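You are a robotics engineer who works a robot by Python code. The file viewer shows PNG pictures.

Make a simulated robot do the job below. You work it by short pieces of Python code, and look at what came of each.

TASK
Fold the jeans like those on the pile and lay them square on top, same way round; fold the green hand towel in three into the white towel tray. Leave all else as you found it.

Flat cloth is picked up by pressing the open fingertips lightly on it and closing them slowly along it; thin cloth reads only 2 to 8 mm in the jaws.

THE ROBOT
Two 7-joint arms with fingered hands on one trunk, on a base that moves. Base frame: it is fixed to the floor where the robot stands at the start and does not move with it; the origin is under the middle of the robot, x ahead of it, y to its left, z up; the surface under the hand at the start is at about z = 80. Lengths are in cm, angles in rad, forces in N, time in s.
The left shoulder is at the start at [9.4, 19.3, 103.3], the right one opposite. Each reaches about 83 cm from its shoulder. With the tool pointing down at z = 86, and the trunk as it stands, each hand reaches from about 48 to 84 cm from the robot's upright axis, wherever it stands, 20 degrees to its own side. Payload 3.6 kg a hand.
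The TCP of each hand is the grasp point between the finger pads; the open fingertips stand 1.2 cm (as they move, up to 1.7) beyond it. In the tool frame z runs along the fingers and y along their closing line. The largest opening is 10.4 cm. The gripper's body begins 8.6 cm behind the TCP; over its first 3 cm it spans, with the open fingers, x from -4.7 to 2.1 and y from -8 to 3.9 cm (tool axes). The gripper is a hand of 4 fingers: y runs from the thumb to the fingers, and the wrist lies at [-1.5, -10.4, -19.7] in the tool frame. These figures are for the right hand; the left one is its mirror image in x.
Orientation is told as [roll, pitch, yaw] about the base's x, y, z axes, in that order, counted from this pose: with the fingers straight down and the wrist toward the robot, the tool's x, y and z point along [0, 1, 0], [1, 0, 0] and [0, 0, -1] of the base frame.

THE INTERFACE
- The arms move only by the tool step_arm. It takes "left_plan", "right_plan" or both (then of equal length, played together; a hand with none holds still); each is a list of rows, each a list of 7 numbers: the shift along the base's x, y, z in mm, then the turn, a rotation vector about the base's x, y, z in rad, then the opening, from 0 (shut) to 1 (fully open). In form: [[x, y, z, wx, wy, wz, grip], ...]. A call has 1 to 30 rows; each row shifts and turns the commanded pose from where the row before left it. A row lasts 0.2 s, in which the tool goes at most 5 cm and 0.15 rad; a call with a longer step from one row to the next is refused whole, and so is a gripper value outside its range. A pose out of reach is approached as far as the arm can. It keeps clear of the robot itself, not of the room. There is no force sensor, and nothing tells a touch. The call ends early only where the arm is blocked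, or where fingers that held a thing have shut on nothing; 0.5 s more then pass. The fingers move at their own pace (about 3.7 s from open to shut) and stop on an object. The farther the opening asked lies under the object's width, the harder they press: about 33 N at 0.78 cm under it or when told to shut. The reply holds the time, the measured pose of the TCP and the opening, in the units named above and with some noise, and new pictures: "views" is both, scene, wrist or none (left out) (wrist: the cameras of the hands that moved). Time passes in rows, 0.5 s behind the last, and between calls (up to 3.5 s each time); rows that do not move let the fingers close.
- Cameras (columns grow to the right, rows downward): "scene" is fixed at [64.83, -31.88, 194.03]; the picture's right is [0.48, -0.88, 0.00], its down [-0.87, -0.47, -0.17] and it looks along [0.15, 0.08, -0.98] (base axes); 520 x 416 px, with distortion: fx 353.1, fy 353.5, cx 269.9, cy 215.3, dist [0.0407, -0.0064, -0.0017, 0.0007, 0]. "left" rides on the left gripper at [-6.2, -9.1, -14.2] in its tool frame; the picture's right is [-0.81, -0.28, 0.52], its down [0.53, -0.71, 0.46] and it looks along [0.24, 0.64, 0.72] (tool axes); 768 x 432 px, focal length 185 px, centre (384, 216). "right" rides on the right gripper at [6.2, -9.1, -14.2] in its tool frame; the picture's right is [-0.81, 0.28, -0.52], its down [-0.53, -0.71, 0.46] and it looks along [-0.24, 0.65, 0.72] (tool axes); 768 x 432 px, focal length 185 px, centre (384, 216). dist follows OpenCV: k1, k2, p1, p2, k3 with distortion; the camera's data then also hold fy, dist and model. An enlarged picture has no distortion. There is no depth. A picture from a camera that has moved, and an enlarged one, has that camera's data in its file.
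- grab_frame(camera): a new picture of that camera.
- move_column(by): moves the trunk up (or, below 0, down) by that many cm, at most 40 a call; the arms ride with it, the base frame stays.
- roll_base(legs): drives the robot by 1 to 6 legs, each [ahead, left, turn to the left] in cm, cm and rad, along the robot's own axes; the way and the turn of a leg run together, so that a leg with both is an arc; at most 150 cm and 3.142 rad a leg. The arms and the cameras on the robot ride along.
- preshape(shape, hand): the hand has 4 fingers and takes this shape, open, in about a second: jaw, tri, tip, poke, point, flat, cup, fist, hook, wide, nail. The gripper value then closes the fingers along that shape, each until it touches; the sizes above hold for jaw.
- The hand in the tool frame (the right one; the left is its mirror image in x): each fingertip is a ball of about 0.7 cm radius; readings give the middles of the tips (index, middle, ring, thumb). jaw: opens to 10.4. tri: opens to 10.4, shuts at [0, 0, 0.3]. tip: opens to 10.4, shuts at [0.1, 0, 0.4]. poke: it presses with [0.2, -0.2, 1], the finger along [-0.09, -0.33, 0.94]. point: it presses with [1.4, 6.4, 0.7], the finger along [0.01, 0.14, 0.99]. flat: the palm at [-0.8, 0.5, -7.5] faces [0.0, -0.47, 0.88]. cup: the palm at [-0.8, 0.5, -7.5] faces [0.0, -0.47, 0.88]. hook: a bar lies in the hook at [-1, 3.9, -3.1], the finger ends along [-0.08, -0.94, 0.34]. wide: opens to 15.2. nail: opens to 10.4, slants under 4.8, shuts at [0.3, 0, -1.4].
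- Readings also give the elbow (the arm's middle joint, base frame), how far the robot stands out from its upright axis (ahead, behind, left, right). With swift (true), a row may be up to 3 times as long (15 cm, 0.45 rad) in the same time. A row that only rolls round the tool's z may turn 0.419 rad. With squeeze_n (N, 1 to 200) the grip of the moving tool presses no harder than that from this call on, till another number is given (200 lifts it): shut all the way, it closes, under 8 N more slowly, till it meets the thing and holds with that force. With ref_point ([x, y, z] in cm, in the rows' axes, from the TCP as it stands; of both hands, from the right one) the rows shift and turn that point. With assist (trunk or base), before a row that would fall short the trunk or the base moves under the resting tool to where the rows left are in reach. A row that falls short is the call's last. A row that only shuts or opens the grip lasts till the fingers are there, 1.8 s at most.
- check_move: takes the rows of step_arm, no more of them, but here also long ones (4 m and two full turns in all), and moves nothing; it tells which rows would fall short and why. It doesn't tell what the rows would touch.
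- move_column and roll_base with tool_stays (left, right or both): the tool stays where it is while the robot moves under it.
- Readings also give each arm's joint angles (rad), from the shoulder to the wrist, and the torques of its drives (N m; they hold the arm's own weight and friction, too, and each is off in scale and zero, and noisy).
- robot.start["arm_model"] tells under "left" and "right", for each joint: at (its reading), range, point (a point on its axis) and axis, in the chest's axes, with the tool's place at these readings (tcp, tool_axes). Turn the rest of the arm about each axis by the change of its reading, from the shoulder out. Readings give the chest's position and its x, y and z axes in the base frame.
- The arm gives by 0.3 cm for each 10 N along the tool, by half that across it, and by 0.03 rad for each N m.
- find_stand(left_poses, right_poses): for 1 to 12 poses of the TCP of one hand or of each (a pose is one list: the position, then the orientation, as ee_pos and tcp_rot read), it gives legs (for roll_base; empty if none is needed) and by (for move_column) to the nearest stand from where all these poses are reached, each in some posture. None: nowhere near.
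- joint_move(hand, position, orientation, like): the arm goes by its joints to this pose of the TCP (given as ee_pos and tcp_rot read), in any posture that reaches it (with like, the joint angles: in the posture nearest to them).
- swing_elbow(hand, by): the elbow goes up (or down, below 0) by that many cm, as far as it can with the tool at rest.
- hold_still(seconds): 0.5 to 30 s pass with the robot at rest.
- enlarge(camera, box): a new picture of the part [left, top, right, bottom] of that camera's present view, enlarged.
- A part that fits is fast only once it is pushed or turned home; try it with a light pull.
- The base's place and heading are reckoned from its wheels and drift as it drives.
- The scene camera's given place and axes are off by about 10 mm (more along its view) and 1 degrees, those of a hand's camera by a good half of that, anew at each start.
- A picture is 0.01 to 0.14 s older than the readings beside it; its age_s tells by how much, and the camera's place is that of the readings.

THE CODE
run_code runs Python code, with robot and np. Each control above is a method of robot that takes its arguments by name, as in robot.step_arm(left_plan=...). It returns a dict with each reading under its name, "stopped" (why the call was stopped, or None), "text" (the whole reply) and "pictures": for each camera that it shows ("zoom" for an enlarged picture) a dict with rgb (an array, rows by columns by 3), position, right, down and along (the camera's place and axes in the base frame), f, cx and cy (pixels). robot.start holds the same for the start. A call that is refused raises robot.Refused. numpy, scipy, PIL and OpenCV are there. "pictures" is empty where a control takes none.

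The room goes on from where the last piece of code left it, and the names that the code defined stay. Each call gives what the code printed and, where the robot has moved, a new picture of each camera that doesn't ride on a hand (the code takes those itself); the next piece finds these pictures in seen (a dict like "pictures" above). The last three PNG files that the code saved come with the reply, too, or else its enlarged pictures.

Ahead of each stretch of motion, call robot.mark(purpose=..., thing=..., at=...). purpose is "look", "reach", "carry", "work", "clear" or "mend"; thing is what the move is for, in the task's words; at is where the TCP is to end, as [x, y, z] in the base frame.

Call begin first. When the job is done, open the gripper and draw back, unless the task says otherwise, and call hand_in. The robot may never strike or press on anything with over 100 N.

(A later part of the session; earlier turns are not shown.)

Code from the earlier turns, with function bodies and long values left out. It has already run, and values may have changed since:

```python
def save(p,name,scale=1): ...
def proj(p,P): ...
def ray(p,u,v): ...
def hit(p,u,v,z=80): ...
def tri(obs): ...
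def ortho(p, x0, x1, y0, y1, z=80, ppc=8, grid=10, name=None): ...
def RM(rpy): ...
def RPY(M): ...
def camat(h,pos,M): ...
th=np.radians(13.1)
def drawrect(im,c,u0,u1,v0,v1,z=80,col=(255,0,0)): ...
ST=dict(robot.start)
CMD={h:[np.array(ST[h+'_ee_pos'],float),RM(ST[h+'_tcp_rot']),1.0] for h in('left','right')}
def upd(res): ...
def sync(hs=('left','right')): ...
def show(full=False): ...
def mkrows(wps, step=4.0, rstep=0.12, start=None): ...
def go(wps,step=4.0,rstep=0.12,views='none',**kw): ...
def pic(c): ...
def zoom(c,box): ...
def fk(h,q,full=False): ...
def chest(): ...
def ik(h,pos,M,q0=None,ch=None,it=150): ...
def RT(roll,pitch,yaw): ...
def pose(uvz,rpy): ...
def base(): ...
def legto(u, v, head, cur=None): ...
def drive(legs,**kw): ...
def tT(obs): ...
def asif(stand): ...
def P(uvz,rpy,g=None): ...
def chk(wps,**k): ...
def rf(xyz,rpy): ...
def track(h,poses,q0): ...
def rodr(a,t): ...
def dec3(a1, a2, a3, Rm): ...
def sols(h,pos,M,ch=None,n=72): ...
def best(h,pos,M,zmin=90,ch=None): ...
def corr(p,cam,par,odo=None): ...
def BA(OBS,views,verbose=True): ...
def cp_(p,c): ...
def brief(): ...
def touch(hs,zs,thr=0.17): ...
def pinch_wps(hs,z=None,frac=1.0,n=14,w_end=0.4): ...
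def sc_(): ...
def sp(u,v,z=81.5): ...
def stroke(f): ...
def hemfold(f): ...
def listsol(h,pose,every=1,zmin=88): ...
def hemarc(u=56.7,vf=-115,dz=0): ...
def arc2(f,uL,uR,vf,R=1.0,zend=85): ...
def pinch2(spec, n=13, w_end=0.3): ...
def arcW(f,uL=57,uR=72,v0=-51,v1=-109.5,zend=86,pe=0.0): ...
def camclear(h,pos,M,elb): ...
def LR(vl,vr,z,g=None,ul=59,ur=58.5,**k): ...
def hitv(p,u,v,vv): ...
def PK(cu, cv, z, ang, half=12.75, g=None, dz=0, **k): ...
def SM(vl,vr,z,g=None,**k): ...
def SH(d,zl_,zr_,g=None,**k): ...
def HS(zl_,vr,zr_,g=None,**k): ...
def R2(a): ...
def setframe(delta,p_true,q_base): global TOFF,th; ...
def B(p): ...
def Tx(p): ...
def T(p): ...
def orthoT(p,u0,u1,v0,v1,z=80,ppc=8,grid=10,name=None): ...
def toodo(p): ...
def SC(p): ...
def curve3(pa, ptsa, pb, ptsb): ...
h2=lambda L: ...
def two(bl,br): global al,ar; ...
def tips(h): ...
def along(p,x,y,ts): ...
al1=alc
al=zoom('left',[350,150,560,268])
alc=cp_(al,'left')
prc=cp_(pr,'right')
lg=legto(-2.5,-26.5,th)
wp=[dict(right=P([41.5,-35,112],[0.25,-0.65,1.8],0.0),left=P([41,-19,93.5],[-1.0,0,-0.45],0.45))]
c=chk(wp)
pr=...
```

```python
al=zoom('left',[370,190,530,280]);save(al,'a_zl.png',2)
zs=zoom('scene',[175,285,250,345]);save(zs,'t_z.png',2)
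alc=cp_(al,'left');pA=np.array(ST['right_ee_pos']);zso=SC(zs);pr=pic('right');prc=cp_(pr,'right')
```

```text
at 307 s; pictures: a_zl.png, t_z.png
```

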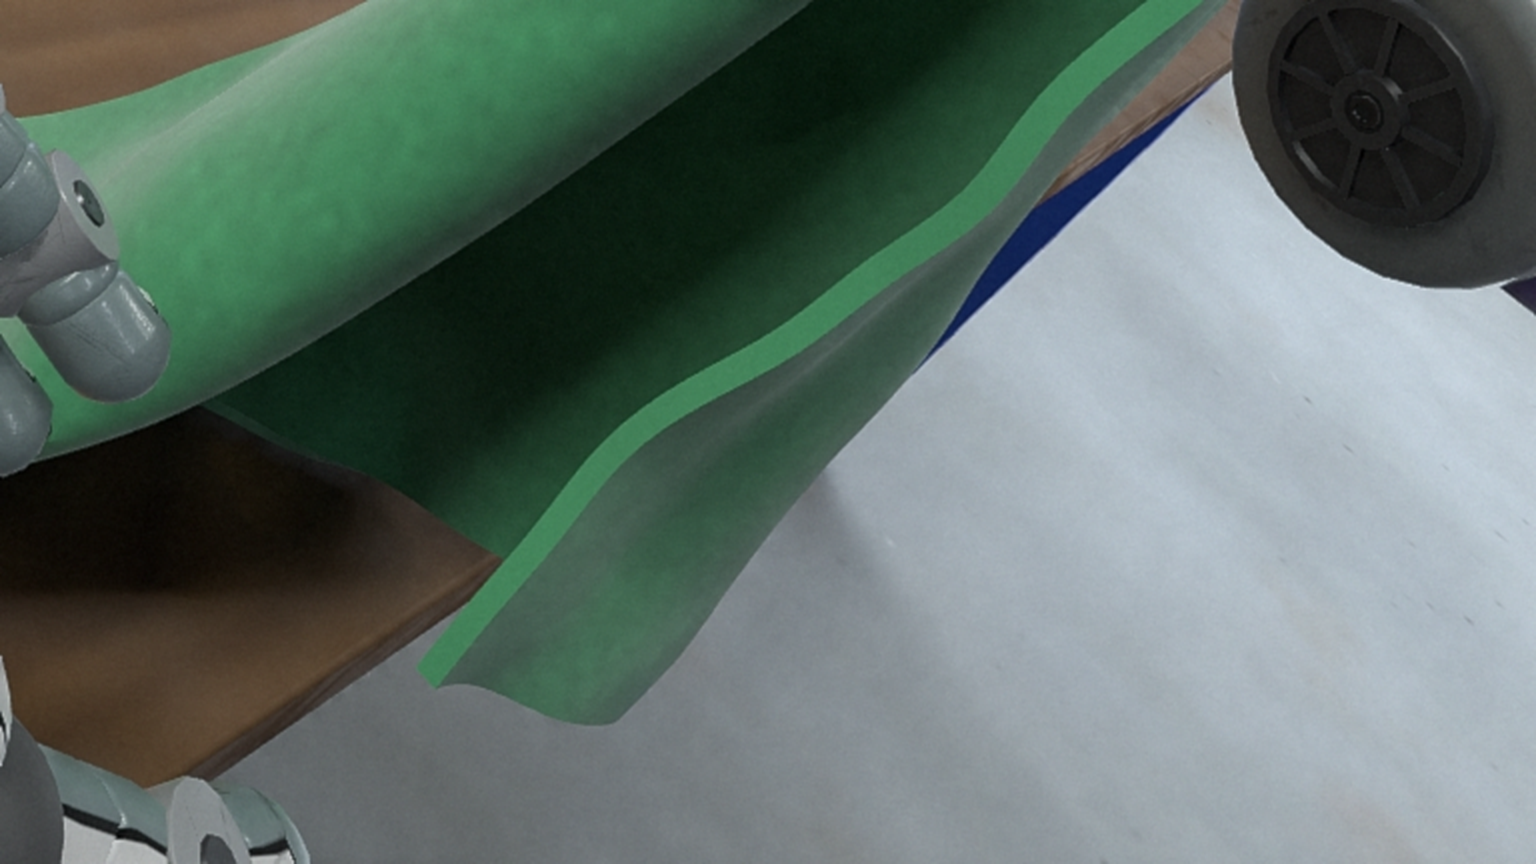

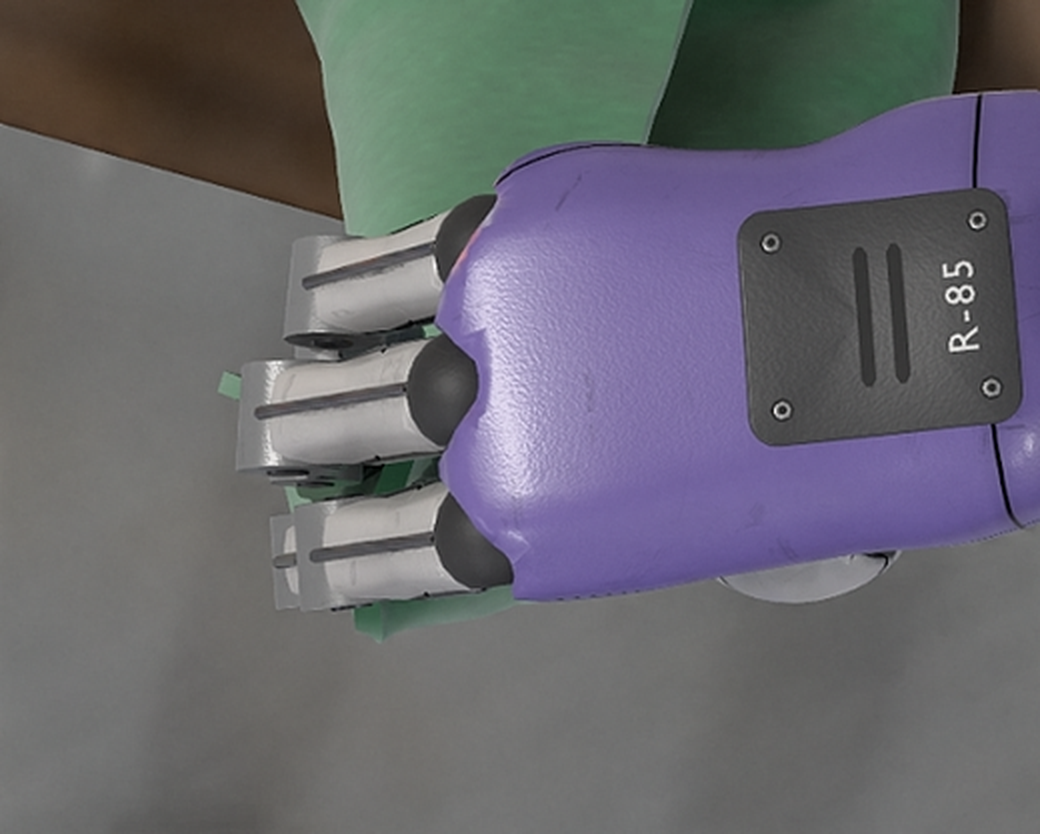

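```python
print('B',tT([(alc,427/2,678/2),(zso,221/2,384/2)]))
along(alc,427/2,678/2,range(26,34,1))
print('edge up');
for q in((600,470),(780,345),(970,205)): print(q,T(hitv(alc,q[0]/2,q[1]/2,-29.5)) if False else '');along(alc,q[0]/2,q[1]/2,(26,27,28))
print('table edge',[T(hit(alc,x/2,y/2,80)) for x,y in((190,780),(490,556),(1200,60))])
print('right fingertips',tips('right'),'middle knuckle in scene',(np.array(proj(zso,pA))*2).round())
```

```text
B (array([ 38.7, -27.1,  88.4]), [0.32, 0.32])
   26 [ 38.9 -26.   89.3] dist to TCP 24.5 scene [165. 350.] right [669. 680.]
   27 [ 39.  -26.7  88.6] dist to TCP 24.8 scene [208. 352.] right [663. 694.]
   28 [ 39.1 -27.5  88. ] dist to TCP 25.2 scene [249. 353.] right [656. 708.]
   29 [ 39.2 -28.2  87.3] dist to TCP 25.7 scene [291. 355.] right [650. 722.]
   30 [ 39.3 -29.   86.6] dist to TCP 26.1 scene [331. 356.] right [643. 737.]
   31 [ 39.4 -29.7  86. ] dist to TCP 26.6 scene [371. 357.] right [636. 752.]
   32 [ 39.5 -30.4  85.3] dist to TCP 27.1 scene [411. 359.] right [628. 769.]
   33 [ 39.6 -31.2  84.6] dist to TCP 27.6 scene [450. 360.] right [620. 786.]
edge up
(600, 470) 
   26 [ 39.4 -28.3  92.3] dist to TCP 20.8 scene [247. 372.] right [673. 678.]
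   27 [ 39.5 -29.1  91.8] dist to TCP 21.1 scene [293. 374.] right [666. 692.]
   28 [ 39.6 -29.9  91.2] dist to TCP 21.4 scene [339. 377.] right [659. 708.]
(780, 345) 
   26 [ 39.  -29.8  94.8] dist to TCP 18.0 scene [288. 429.] right [669. 665.]
   27 [ 39.1 -30.7  94.4] dist to TCP 18.2 scene [337. 434.] right [662. 680.]
   28 [ 39.2 -31.6  93.9] dist to TCP 18.5 scene [386. 438.] right [654. 696.]
(970, 205) 
   26 [ 38.6 -31.1  97.6] dist to TCP 15.2 scene [316. 485.] right [669. 645.]
   27 [ 38.7 -32.   97.2] dist to TCP 15.3 scene [368. 491.] right [661. 659.]
   28 [ 38.8 -33.   96.9] dist to TCP 15.4 scene [419. 497.] right [653. 675.]
table edge [array([ 41.3, -29.3,  80. ]), array([ 41.7, -40.8,  80. ]), array([  43.1, -115.3,   80. ])]
right fingertips [array([ 40.5, -34. , 112.4]), array([ 42.3, -34.3, 111.9]), array([ 43.8, -33.7, 111.7]), array([ 41.2, -34.9, 112.4])] middle knuckle in scene [425. 493.]
at 307 s; pictures: none, as the robot has not moved
```

```python
RL=[-1.08,0,-0.25]
wp=[dict(left=P([39.5,-23.5,92.2],RL,0.42),step=2.5),dict(left=P([39.0,-30.0,89.4],RL,0.42),step=1.8)]
c=chk(wp)
if 'every row' in c['text']:
    robot.mark(purpose='reach',thing='green hand towel (second corner)',at=list(map(float,B([39,-30,89.4]))))
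    go(wp);show(True);print(tips('left'))
    al=zoom('left',[330,190,490,300]);save(al,'a_zl.png',2)
    zs=zoom('scene',[155,280,240,348]);save(zs,'t_z.png',2)
```

```text
every row is in reach
left T [ 39.  -30.1  89.4] pos [41.81, -19.79, 89.39] rot [-1.079, -0.004, 0.002] w 4.46 err [ 0.03 -0.07 -0.01] elb [24.8 17.7 95.6]
   q [1.756, 0.991, -1.326, 2.405, 0.827, -0.534, 1.78] tau [10.01, 0.75, 8.17, 1.66, -0.28, 1.04, 0.11]
right T [ 41.5 -35.  111.9] pos [45.41, -24.0, 111.94] rot [0.248, -0.651, 2.054] w 0.32 err [-0.03 -0.05 -0.06] elb [ 34.7 -59.5  98.5]
   q [1.93, 0.51, -0.41, 1.457, 2.356, -1.733, -0.45] tau [14.59, 1.36, 5.19, 2.45, 0.79, 0.8, 0.06]
base [0.67, -26.72, 0.255] [ -2.6 -26.6] trunk [-26.1, 27.5] chest [  5.5 -26.2 104.5] out [60.0, 29.0, 50.0, 41.0] stopped None t 308.8
[array([ 41.7, -31.4,  89.8]), array([ 41.8, -30.6,  88.2]), array([ 42.2, -29.6,  87. ]), array([ 36. , -29.7,  89.3])]
at 309 s; pictures: scene, a_zl.png, t_z.png
```

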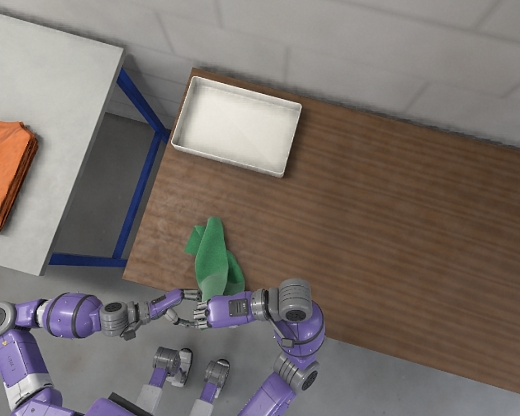

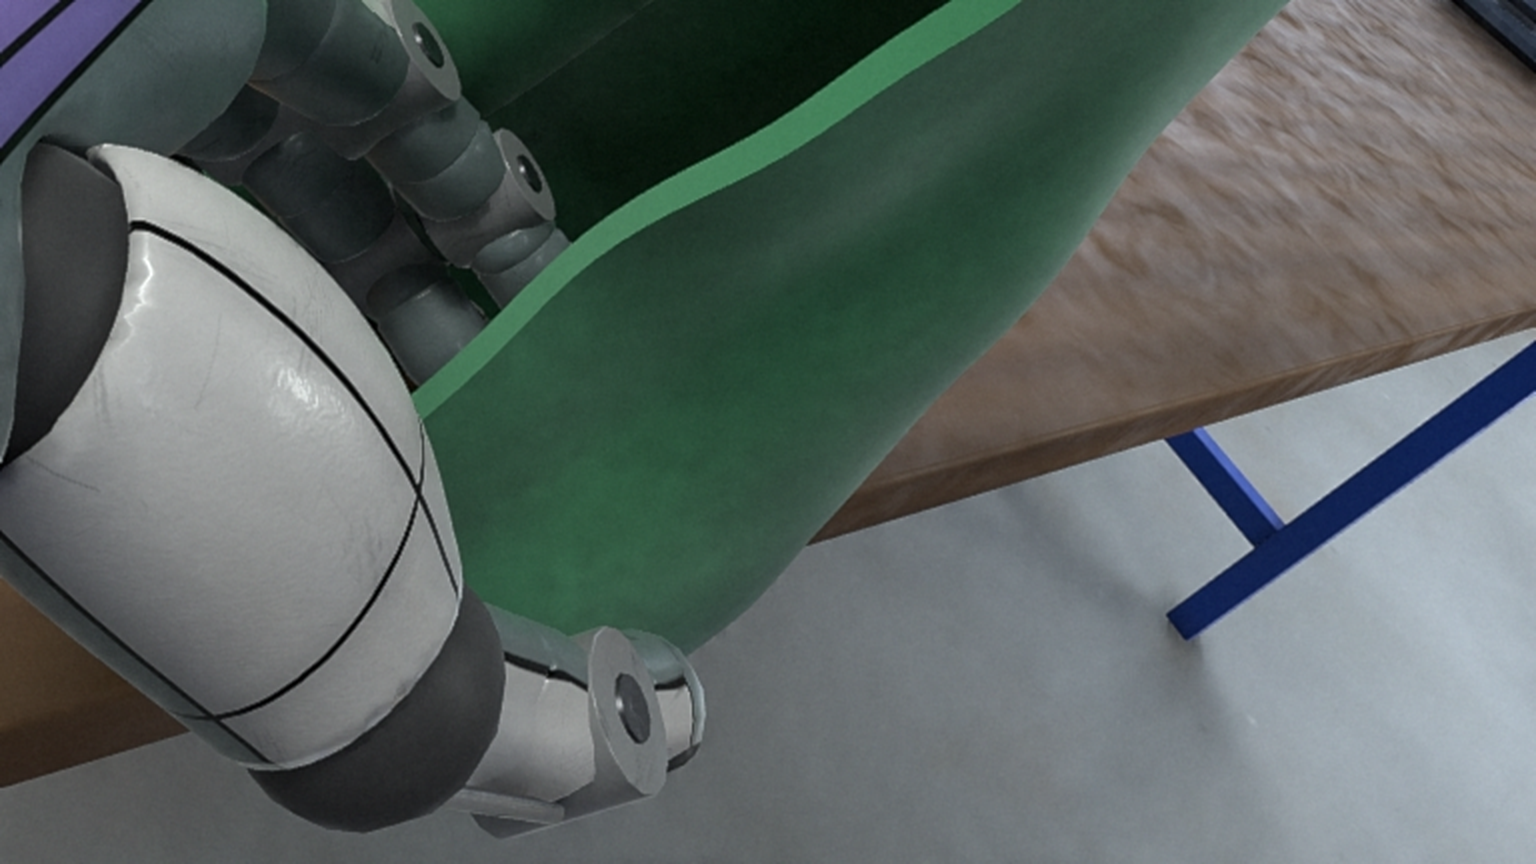

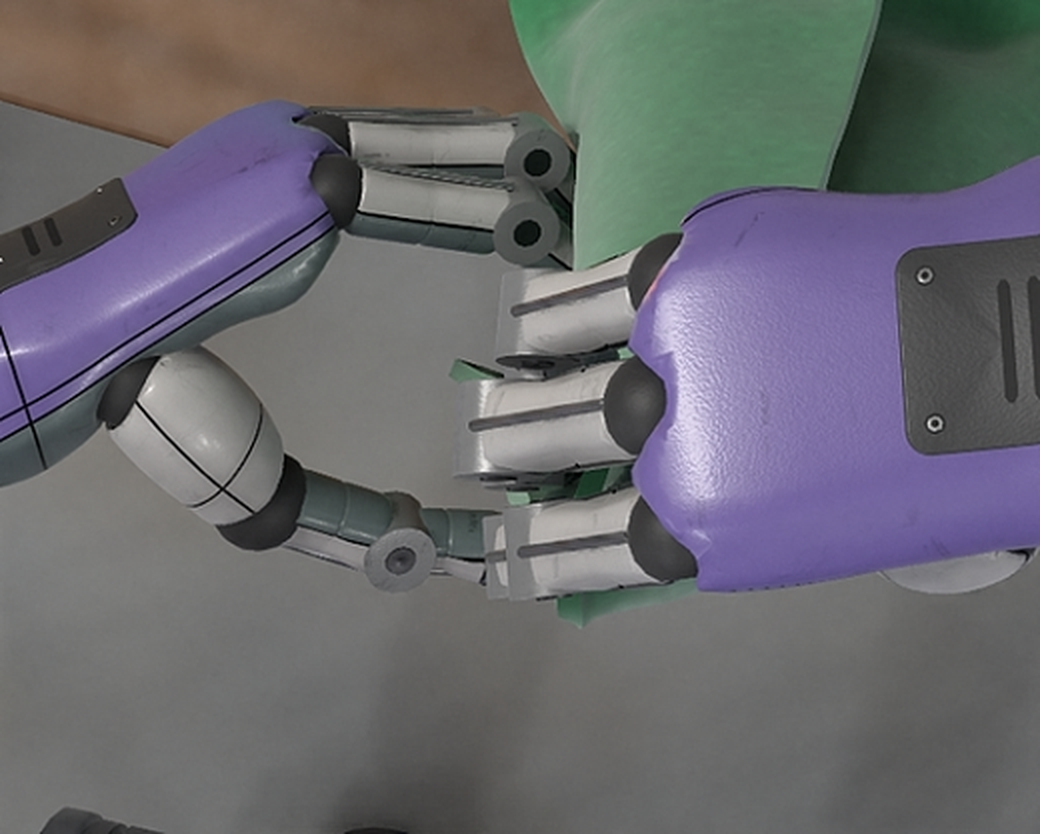

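```python
go([dict(left=P([39.2,-29.9,89.4],RL,0.0),n=8),dict(left=P([39.2,-29.9,89.4],RL,0.0),n=3)])
brief();print(tips('left'))
print('pinch distance',np.linalg.norm(np.array(ST['left_ee_pos'])-np.array(ST['right_ee_pos'])))
al=zoom('left',[330,190,490,300]);save(al,'a_zl.png',2)
for u,z in((38,132),(42,132),(38,120)):
  for r,p in((0.3,-0.7),(0.6,-0.5),(0.6,-0.9),(0.9,-0.4)):
    print(u,z,r,p,best('right',*P([u,-38,z],[r,p,0])[:2]).split('|')[1])
```

```text
l z 89.40 cmd 89.40 w 0.29 tau [10.7  0.7  7.6  1.  -0.2  1.1  0. ] tips z [0.32 0.24 0.01 0.01] | r z 111.94 cmd 112.00 w 0.32 tau [14.4  1.5  5.   2.4  0.8  0.7  0. ] tips z [ 0.55  0.08 -0.03 -0.22]
[array([ 39.8, -30.7,  89.9]), array([ 39.9, -29.8,  88.4]), array([ 39.9, -28.7,  86.9]), array([ 39. , -30. ,  89.6])]
pinch distance 23.23290984788603
38 132 0.3 -0.7  -1: m0.36 q[ 0.31  2.21  1.61  1.99  1.6  -1.34  1.22] ez123
38 132 0.6 -0.5  -1: m0.44 q[ 0.32  2.13  1.5   1.88  1.89 -1.17  1.18] ez121
38 132 0.6 -0.9  -1: m0.33 q[ 1.06  2.19  0.57  2.19  1.66 -0.46  1.33] ez122
38 132 0.9 -0.4  -1: m0.54 q[ 0.43  2.03  1.26  1.9   2.12 -0.91  1.17] ez119
42 132 0.3 -0.7  -1: m0.33 q[ 0.31  2.23  1.48  1.93  1.56 -1.22  1.19] ez124
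42 132 0.6 -0.5  -1: m0.39 q[ 0.32  2.17  1.37  1.81  1.89 -1.06  1.11] ez122
42 132 0.6 -0.9  -1: m0.39 q[ 0.81  2.15  0.74  2.12  1.51 -0.51  1.37] ez122
42 132 0.9 -0.4  -1: m0.48 q[ 2.49  0.81 -0.51  1.82  1.55 -1.5   1.28] ez112
38 120 0.3 -0.7  -1: m0.08 q[ 1.17  2.44  0.42  2.43  1.58 -0.54  1.55] ez126
38 120 0.6 -0.5  -1: m0.19 q[ 1.16  2.34  0.28  2.32  2.18 -0.41  1.05] ez124
38 120 0.6 -0.9  -1: none
38 120 0.9 -0.4  -1: m0.21 q[ 1.15  2.21  0.14  2.31  2.62 -0.32  0.69] ez121
at 313 s; pictures: scene, a_zl.png
```

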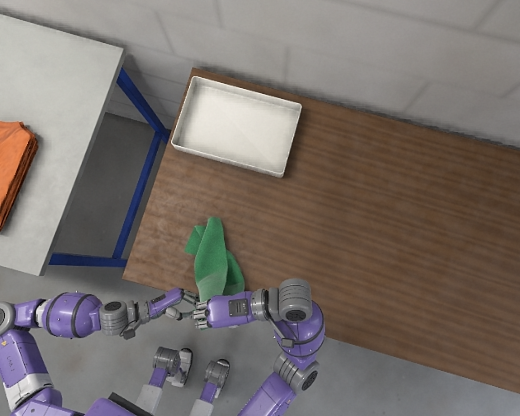

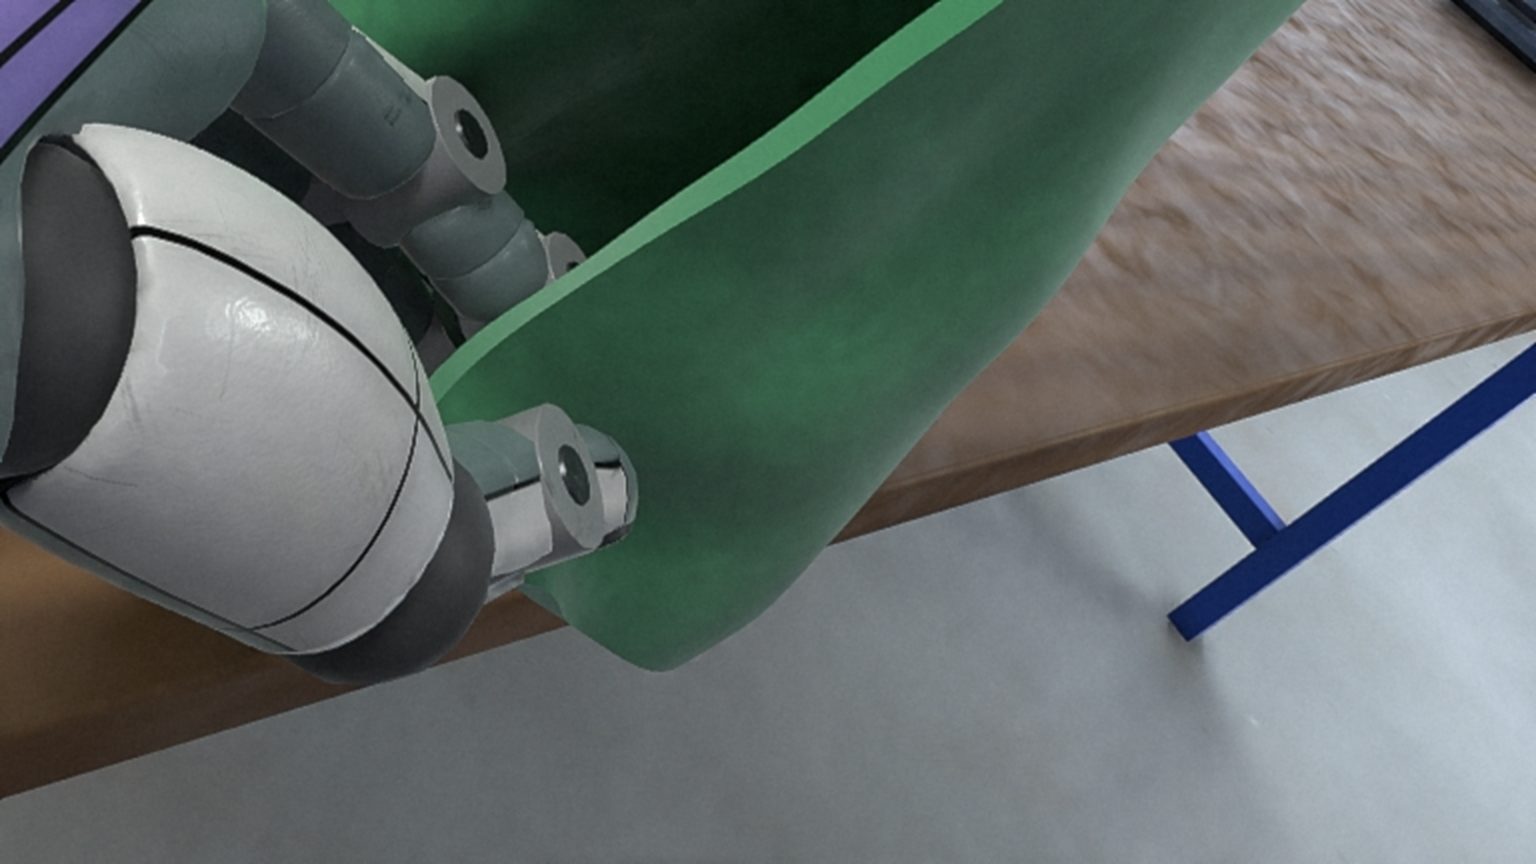

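```python
wp=[dict(left=P([43,-20,100],[-0.9,0,-0.2],0.0),right=P([44,-36,116],[0.35,-0.6,1.2],0.0)),
    dict(left=P([46,-16,114],[-0.7,-0.3,-0.1],0.0),right=P([46.5,-37,122],[0.5,-0.55,0.6],0.0)),
    dict(left=P([48,-14.6,133],[-0.5,-0.55,0],0.0),right=P([48,-37.4,133],[0.6,-0.55,0],0.0))]
c=chk(wp+[dict(left=P([40,-14.6,131],[-0.5,-0.55,0],0.0),right=P([40,-37.4,131],[0.6,-0.55,0],0.0)),dict(left=P([40,-14.6,122],[-0.5,-0.45,0],0.0),right=P([40,-37.4,122],[0.6,-0.45,0],0.0))])
c=chk(wp)
if 'every row' in c['text']:
    robot.mark(purpose='work',thing='green hand towel (hang it out by two corners)',at=list(map(float,B([48,-37.4,133]))))
    go(wp,step=3);show(True)
    pl=pic('left');pr=pic('right');save(pl,'a_l.png',2);save(pr,'a_r.png',2)
```

```text
every row is in reach
every row is in reach
left T [ 48.  -14.7 133. ] pos [46.73, -2.66, 132.98] rot [-0.501, -0.548, 0.251] w 0.04 err [ 0.03 -0.08 -0.02] elb [ 27.6  11.8 117.6]
   q [2.733, 0.714, -0.838, 1.648, 1.353, -1.534, 1.021] tau [11.07, -1.61, 4.04, -3.76, -0.64, 1.32, 0.14]
right T [ 48.  -37.4 133. ] pos [52.28, -24.68, 132.96] rot [0.6, -0.546, 0.248] w 0.3 err [-0.05 -0.01 -0.04] elb [ 28.4 -64.6 116. ]
   q [2.658, 0.726, -0.756, 1.674, 1.361, -1.499, 1.051] tau [10.58, -2.96, 4.5, -1.89, -0.63, 0.83, 0.09]
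base [0.66, -26.72, 0.255] [ -2.6 -26.6] trunk [-26.1, 27.5] chest [  5.5 -26.2 104.4] out [54.0, 29.0, 46.0, 46.0] stopped None t 317.5
at 318 s; pictures: scene, a_l.png, a_r.png
```

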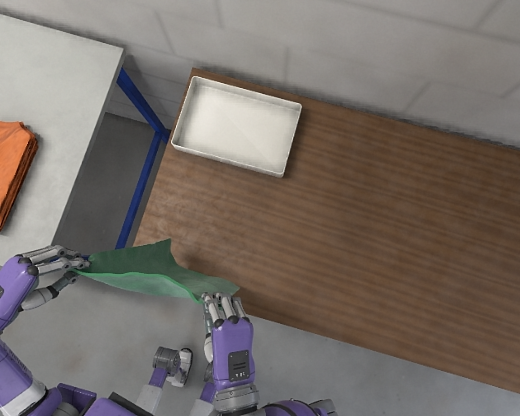

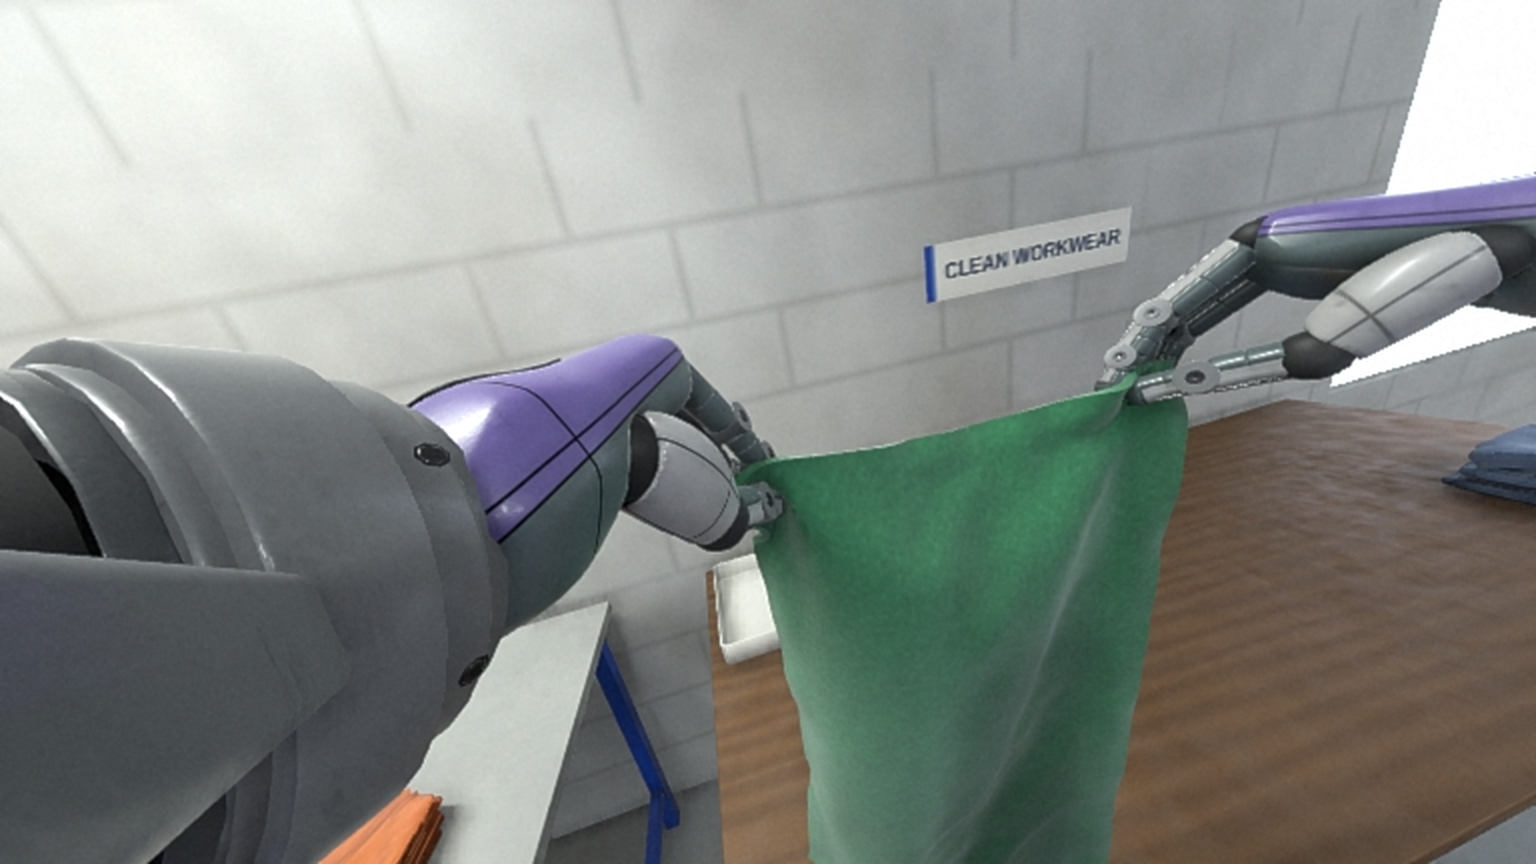

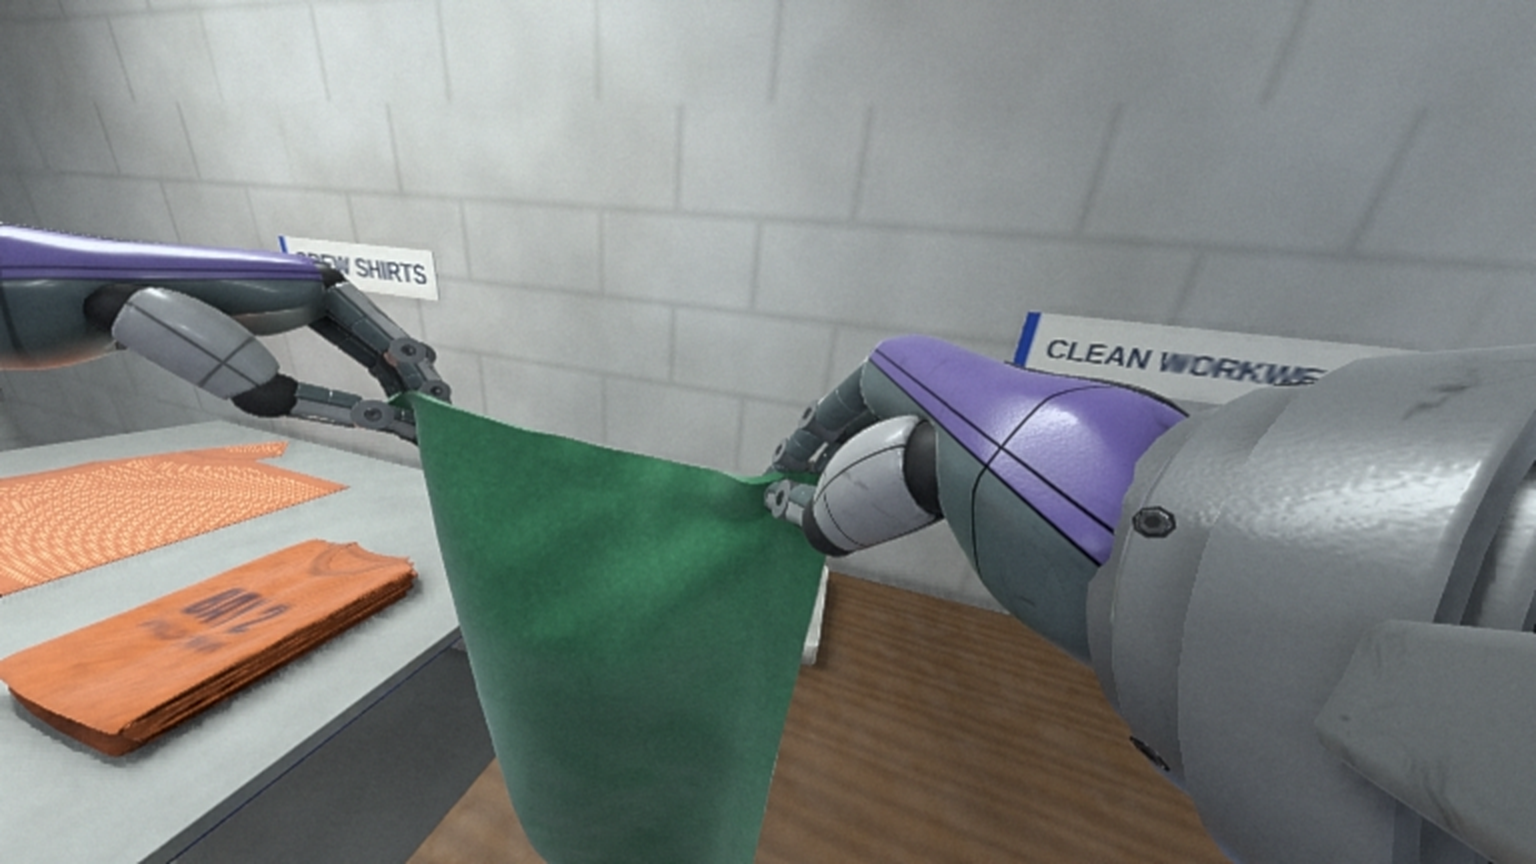

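```python
zs=zoom('scene',[60,200,260,360]);save(zs,'t_z.png',2)
al=zoom('left',[340,210,440,280]);save(al,'a_zl.png',2)
ar=zoom('right',[160,165,260,235]);save(ar,'a_zr.png',2)
print(tips('left'),ST['left_fingertips'],ST['right_fingertips'])
```

```text
[array([ 48.7, -15.4, 133.3]), array([ 48.8, -13.8, 132.6]), array([ 48.8, -12.2, 131.9]), array([ 47.9, -14.8, 132.9])] [[-0.56, 0.76, 0.38], [1.14, 0.51, 0.21], [2.79, 0.13, 0.0], [-0.11, -0.16, 0.02]] [[0.59, 1.48, 0.37], [-1.2, 0.64, 0.11], [-2.69, 0.41, -0.03], [0.18, 0.4, -0.25]]
at 322 s; pictures: t_z.png, a_zl.png, a_zr.png
```

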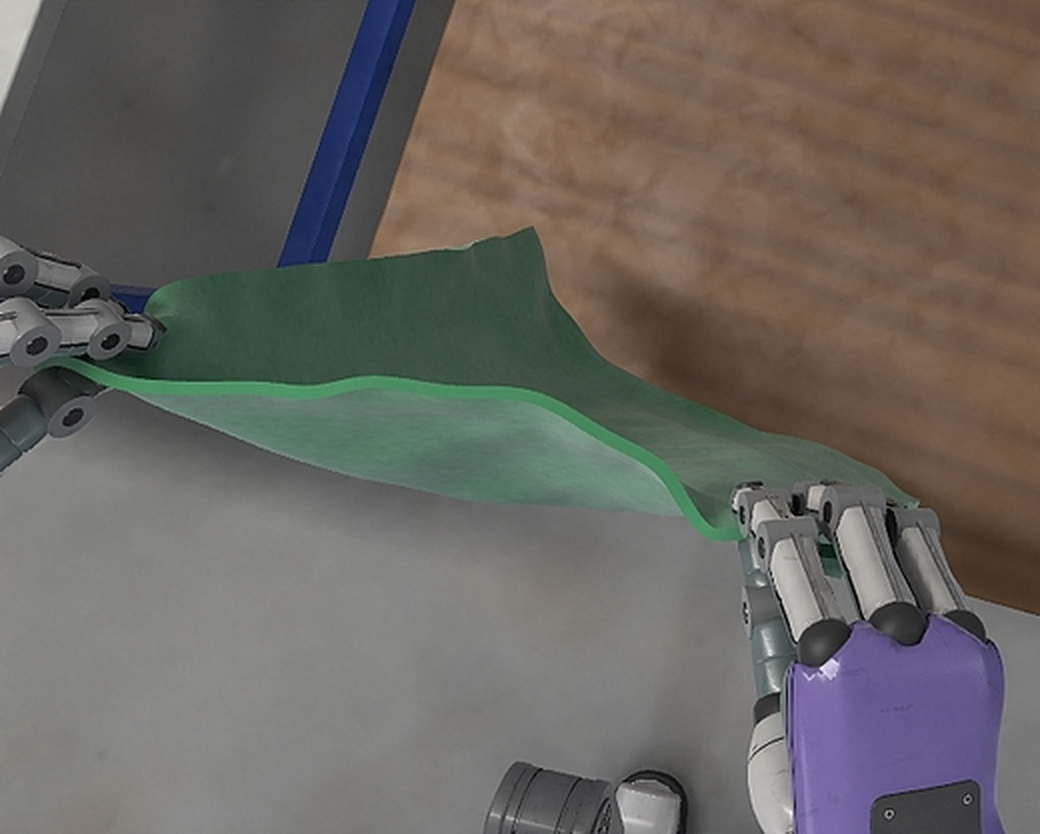

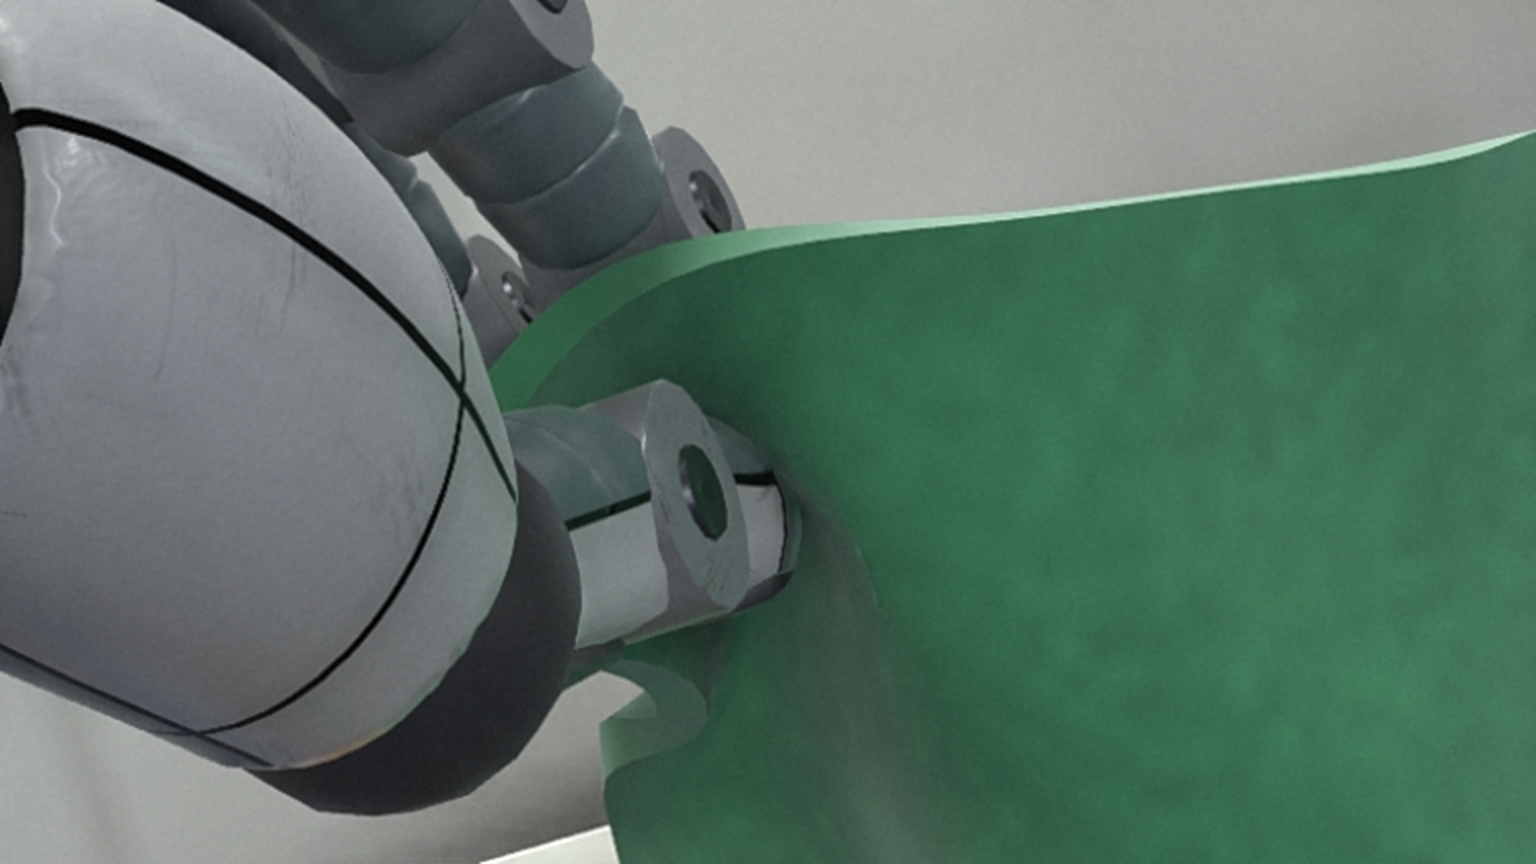

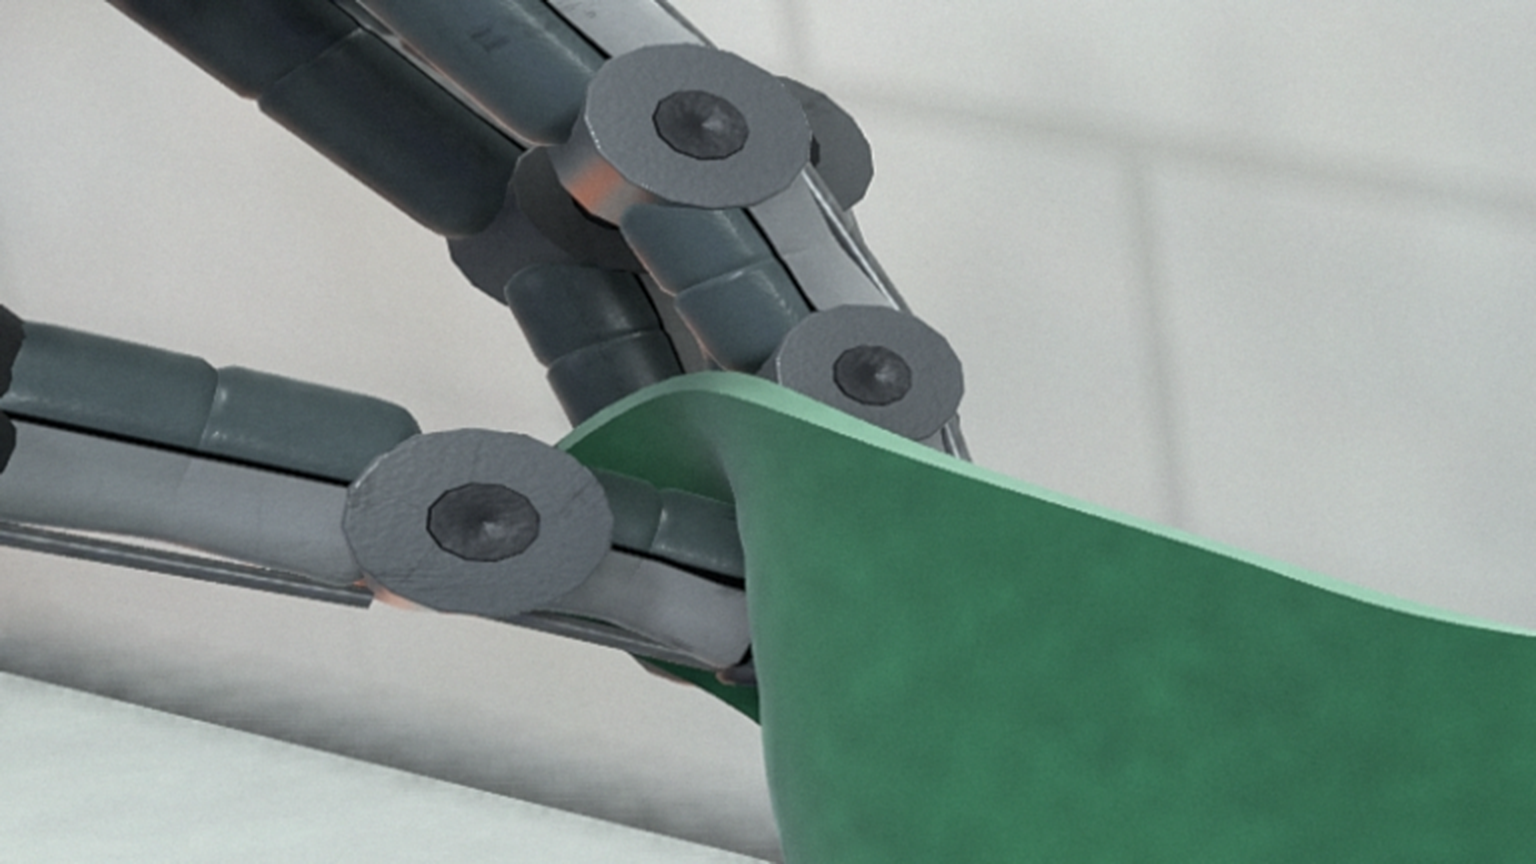

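```python
VC=-25.5;SP=23.5
def HH(u,z,pit,rl=-0.2,rr=0.5,g=0.0,vc=None,sp=None,**k):
    vc=VC if vc is None else vc;sp=SP if sp is None else sp
    return dict(left=P([u,vc+sp/2,z],[rl,pit,0],g),right=P([u,vc-sp/2,z],[rr,pit,0],g),**k)
for u,z,p in((36,131,-0.45),(36,131,-0.3),(36,120,-0.3),(36,120,-0.15),(38,120,-0.3),(36,114,-0.1)):
    w=HH(u,z,p);print(u,z,p,'L',best('left',*w['left'][:2]).split('|')[1],'R',best('right',*w['right'][:2]).split('|')[1])
c=chk([HH(42,133,-0.5),HH(36,130,-0.4),HH(36,120,-0.2),HH(42,118,-0.2),HH(55,114,-0.2),HH(70,105,-0.2),HH(76,98,-0.2)])
c=chk([HH(42,133,-0.5),HH(36,130,-0.4),HH(36,120,-0.2),HH(42,118,-0.2),HH(55,114,-0.2),HH(70,105,-0.4),HH(76,98,-0.6),HH(82,96,-0.7)])
```

```text
36 131 -0.45 L  -1: m0.25 q[ 0.34  2.32  1.59  1.8   1.81 -1.55  1.11] ez126 R  -1: m0.38 q[ 0.36  2.19  1.52  1.88  1.91 -1.3   1.22] ez123
36 131 -0.3 L  -1: m0.18 q[ 0.35  2.38  1.54  1.66  1.93 -1.62  1.05] ez127 R  -1: m0.32 q[ 0.35  2.25  1.5   1.75  2.02 -1.39  1.18] ez124
36 120 -0.3 L  -1: m0.37 q[ 0.4   2.19  1.38  2.12  1.89 -1.41  1.26] ez123 R  -1: m0.32 q[ 0.91  2.22  0.7   2.19  2.16 -0.88  1.17] ez123
36 120 -0.15 L  -1: m0.32 q[ 0.38  2.25  1.34  2.    2.01 -1.46  1.19] ez124 R  -1: m0.43 q[ 0.53  2.13  1.13  2.08  2.11 -1.18  1.25] ez122
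38 120 -0.3 L  -1: m0.36 q[ 0.36  2.21  1.36  2.08  1.85 -1.38  1.24] ez123 R  -1: m0.36 q[ 0.74  2.17  0.84  2.15  2.05 -0.93  1.21] ez123
36 114 -0.1 L  -1: m0.34 q[ 0.42  2.2   1.2   2.17  1.99 -1.34  1.26] ez123 R  -1: m0.26 q[ 0.87  2.24  0.59  2.25  2.25 -0.86  1.14] ez124
every row is in reach
every row is in reach
at 322 s; pictures: scene
```

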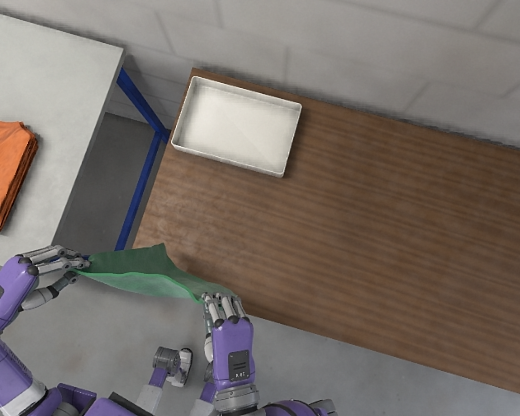

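```python
robot.mark(purpose='work',thing='green hand towel (spread it on the table)',at=list(map(float,B([38.5,VC-SP/2,130]))))
go([HH(43,133,-0.48,rl=-0.35,sp=23.3),HH(38.5,130,-0.38)],step=1.3);show(True)
pl=pic('left');pr=pic('right');save(pl,'a_l.png',2);save(pr,'a_r.png',2)
zs=zoom('scene',[40,230,260,406]);save(zs,'t_z.png',2)
```

```text
left T [ 38.5 -13.8 130. ] pos [37.26, -4.11, 129.97] rot [-0.201, -0.384, 0.253] w 0.04 err [-0.02 -0.01 -0.03] elb [ 25.   10.5 122.1]
   q [2.937, 0.663, -0.883, 1.751, 1.496, -1.96, 1.122] tau [9.16, -2.6, 2.8, -5.92, -0.73, 0.75, 0.11]
right T [ 38.5 -37.3 130. ] pos [43.05, -26.89, 129.98] rot [0.501, -0.379, 0.25] w 0.3 err [-0.04 -0.02 -0.02] elb [ 26.1 -65.3 118.6]
   q [2.794, 0.752, -0.747, 1.827, 1.562, -1.785, 1.269] tau [8.84, -4.31, 3.58, -4.36, -0.68, 0.6, 0.0]
base [0.67, -26.72, 0.255] [ -2.6 -26.6] trunk [-26.1, 27.5] chest [  5.5 -26.2 104.5] out [45.0, 29.0, 44.0, 47.0] stopped None t 324.0
at 326 s; pictures: scene, a_l.png, a_r.png, t_z.png
```

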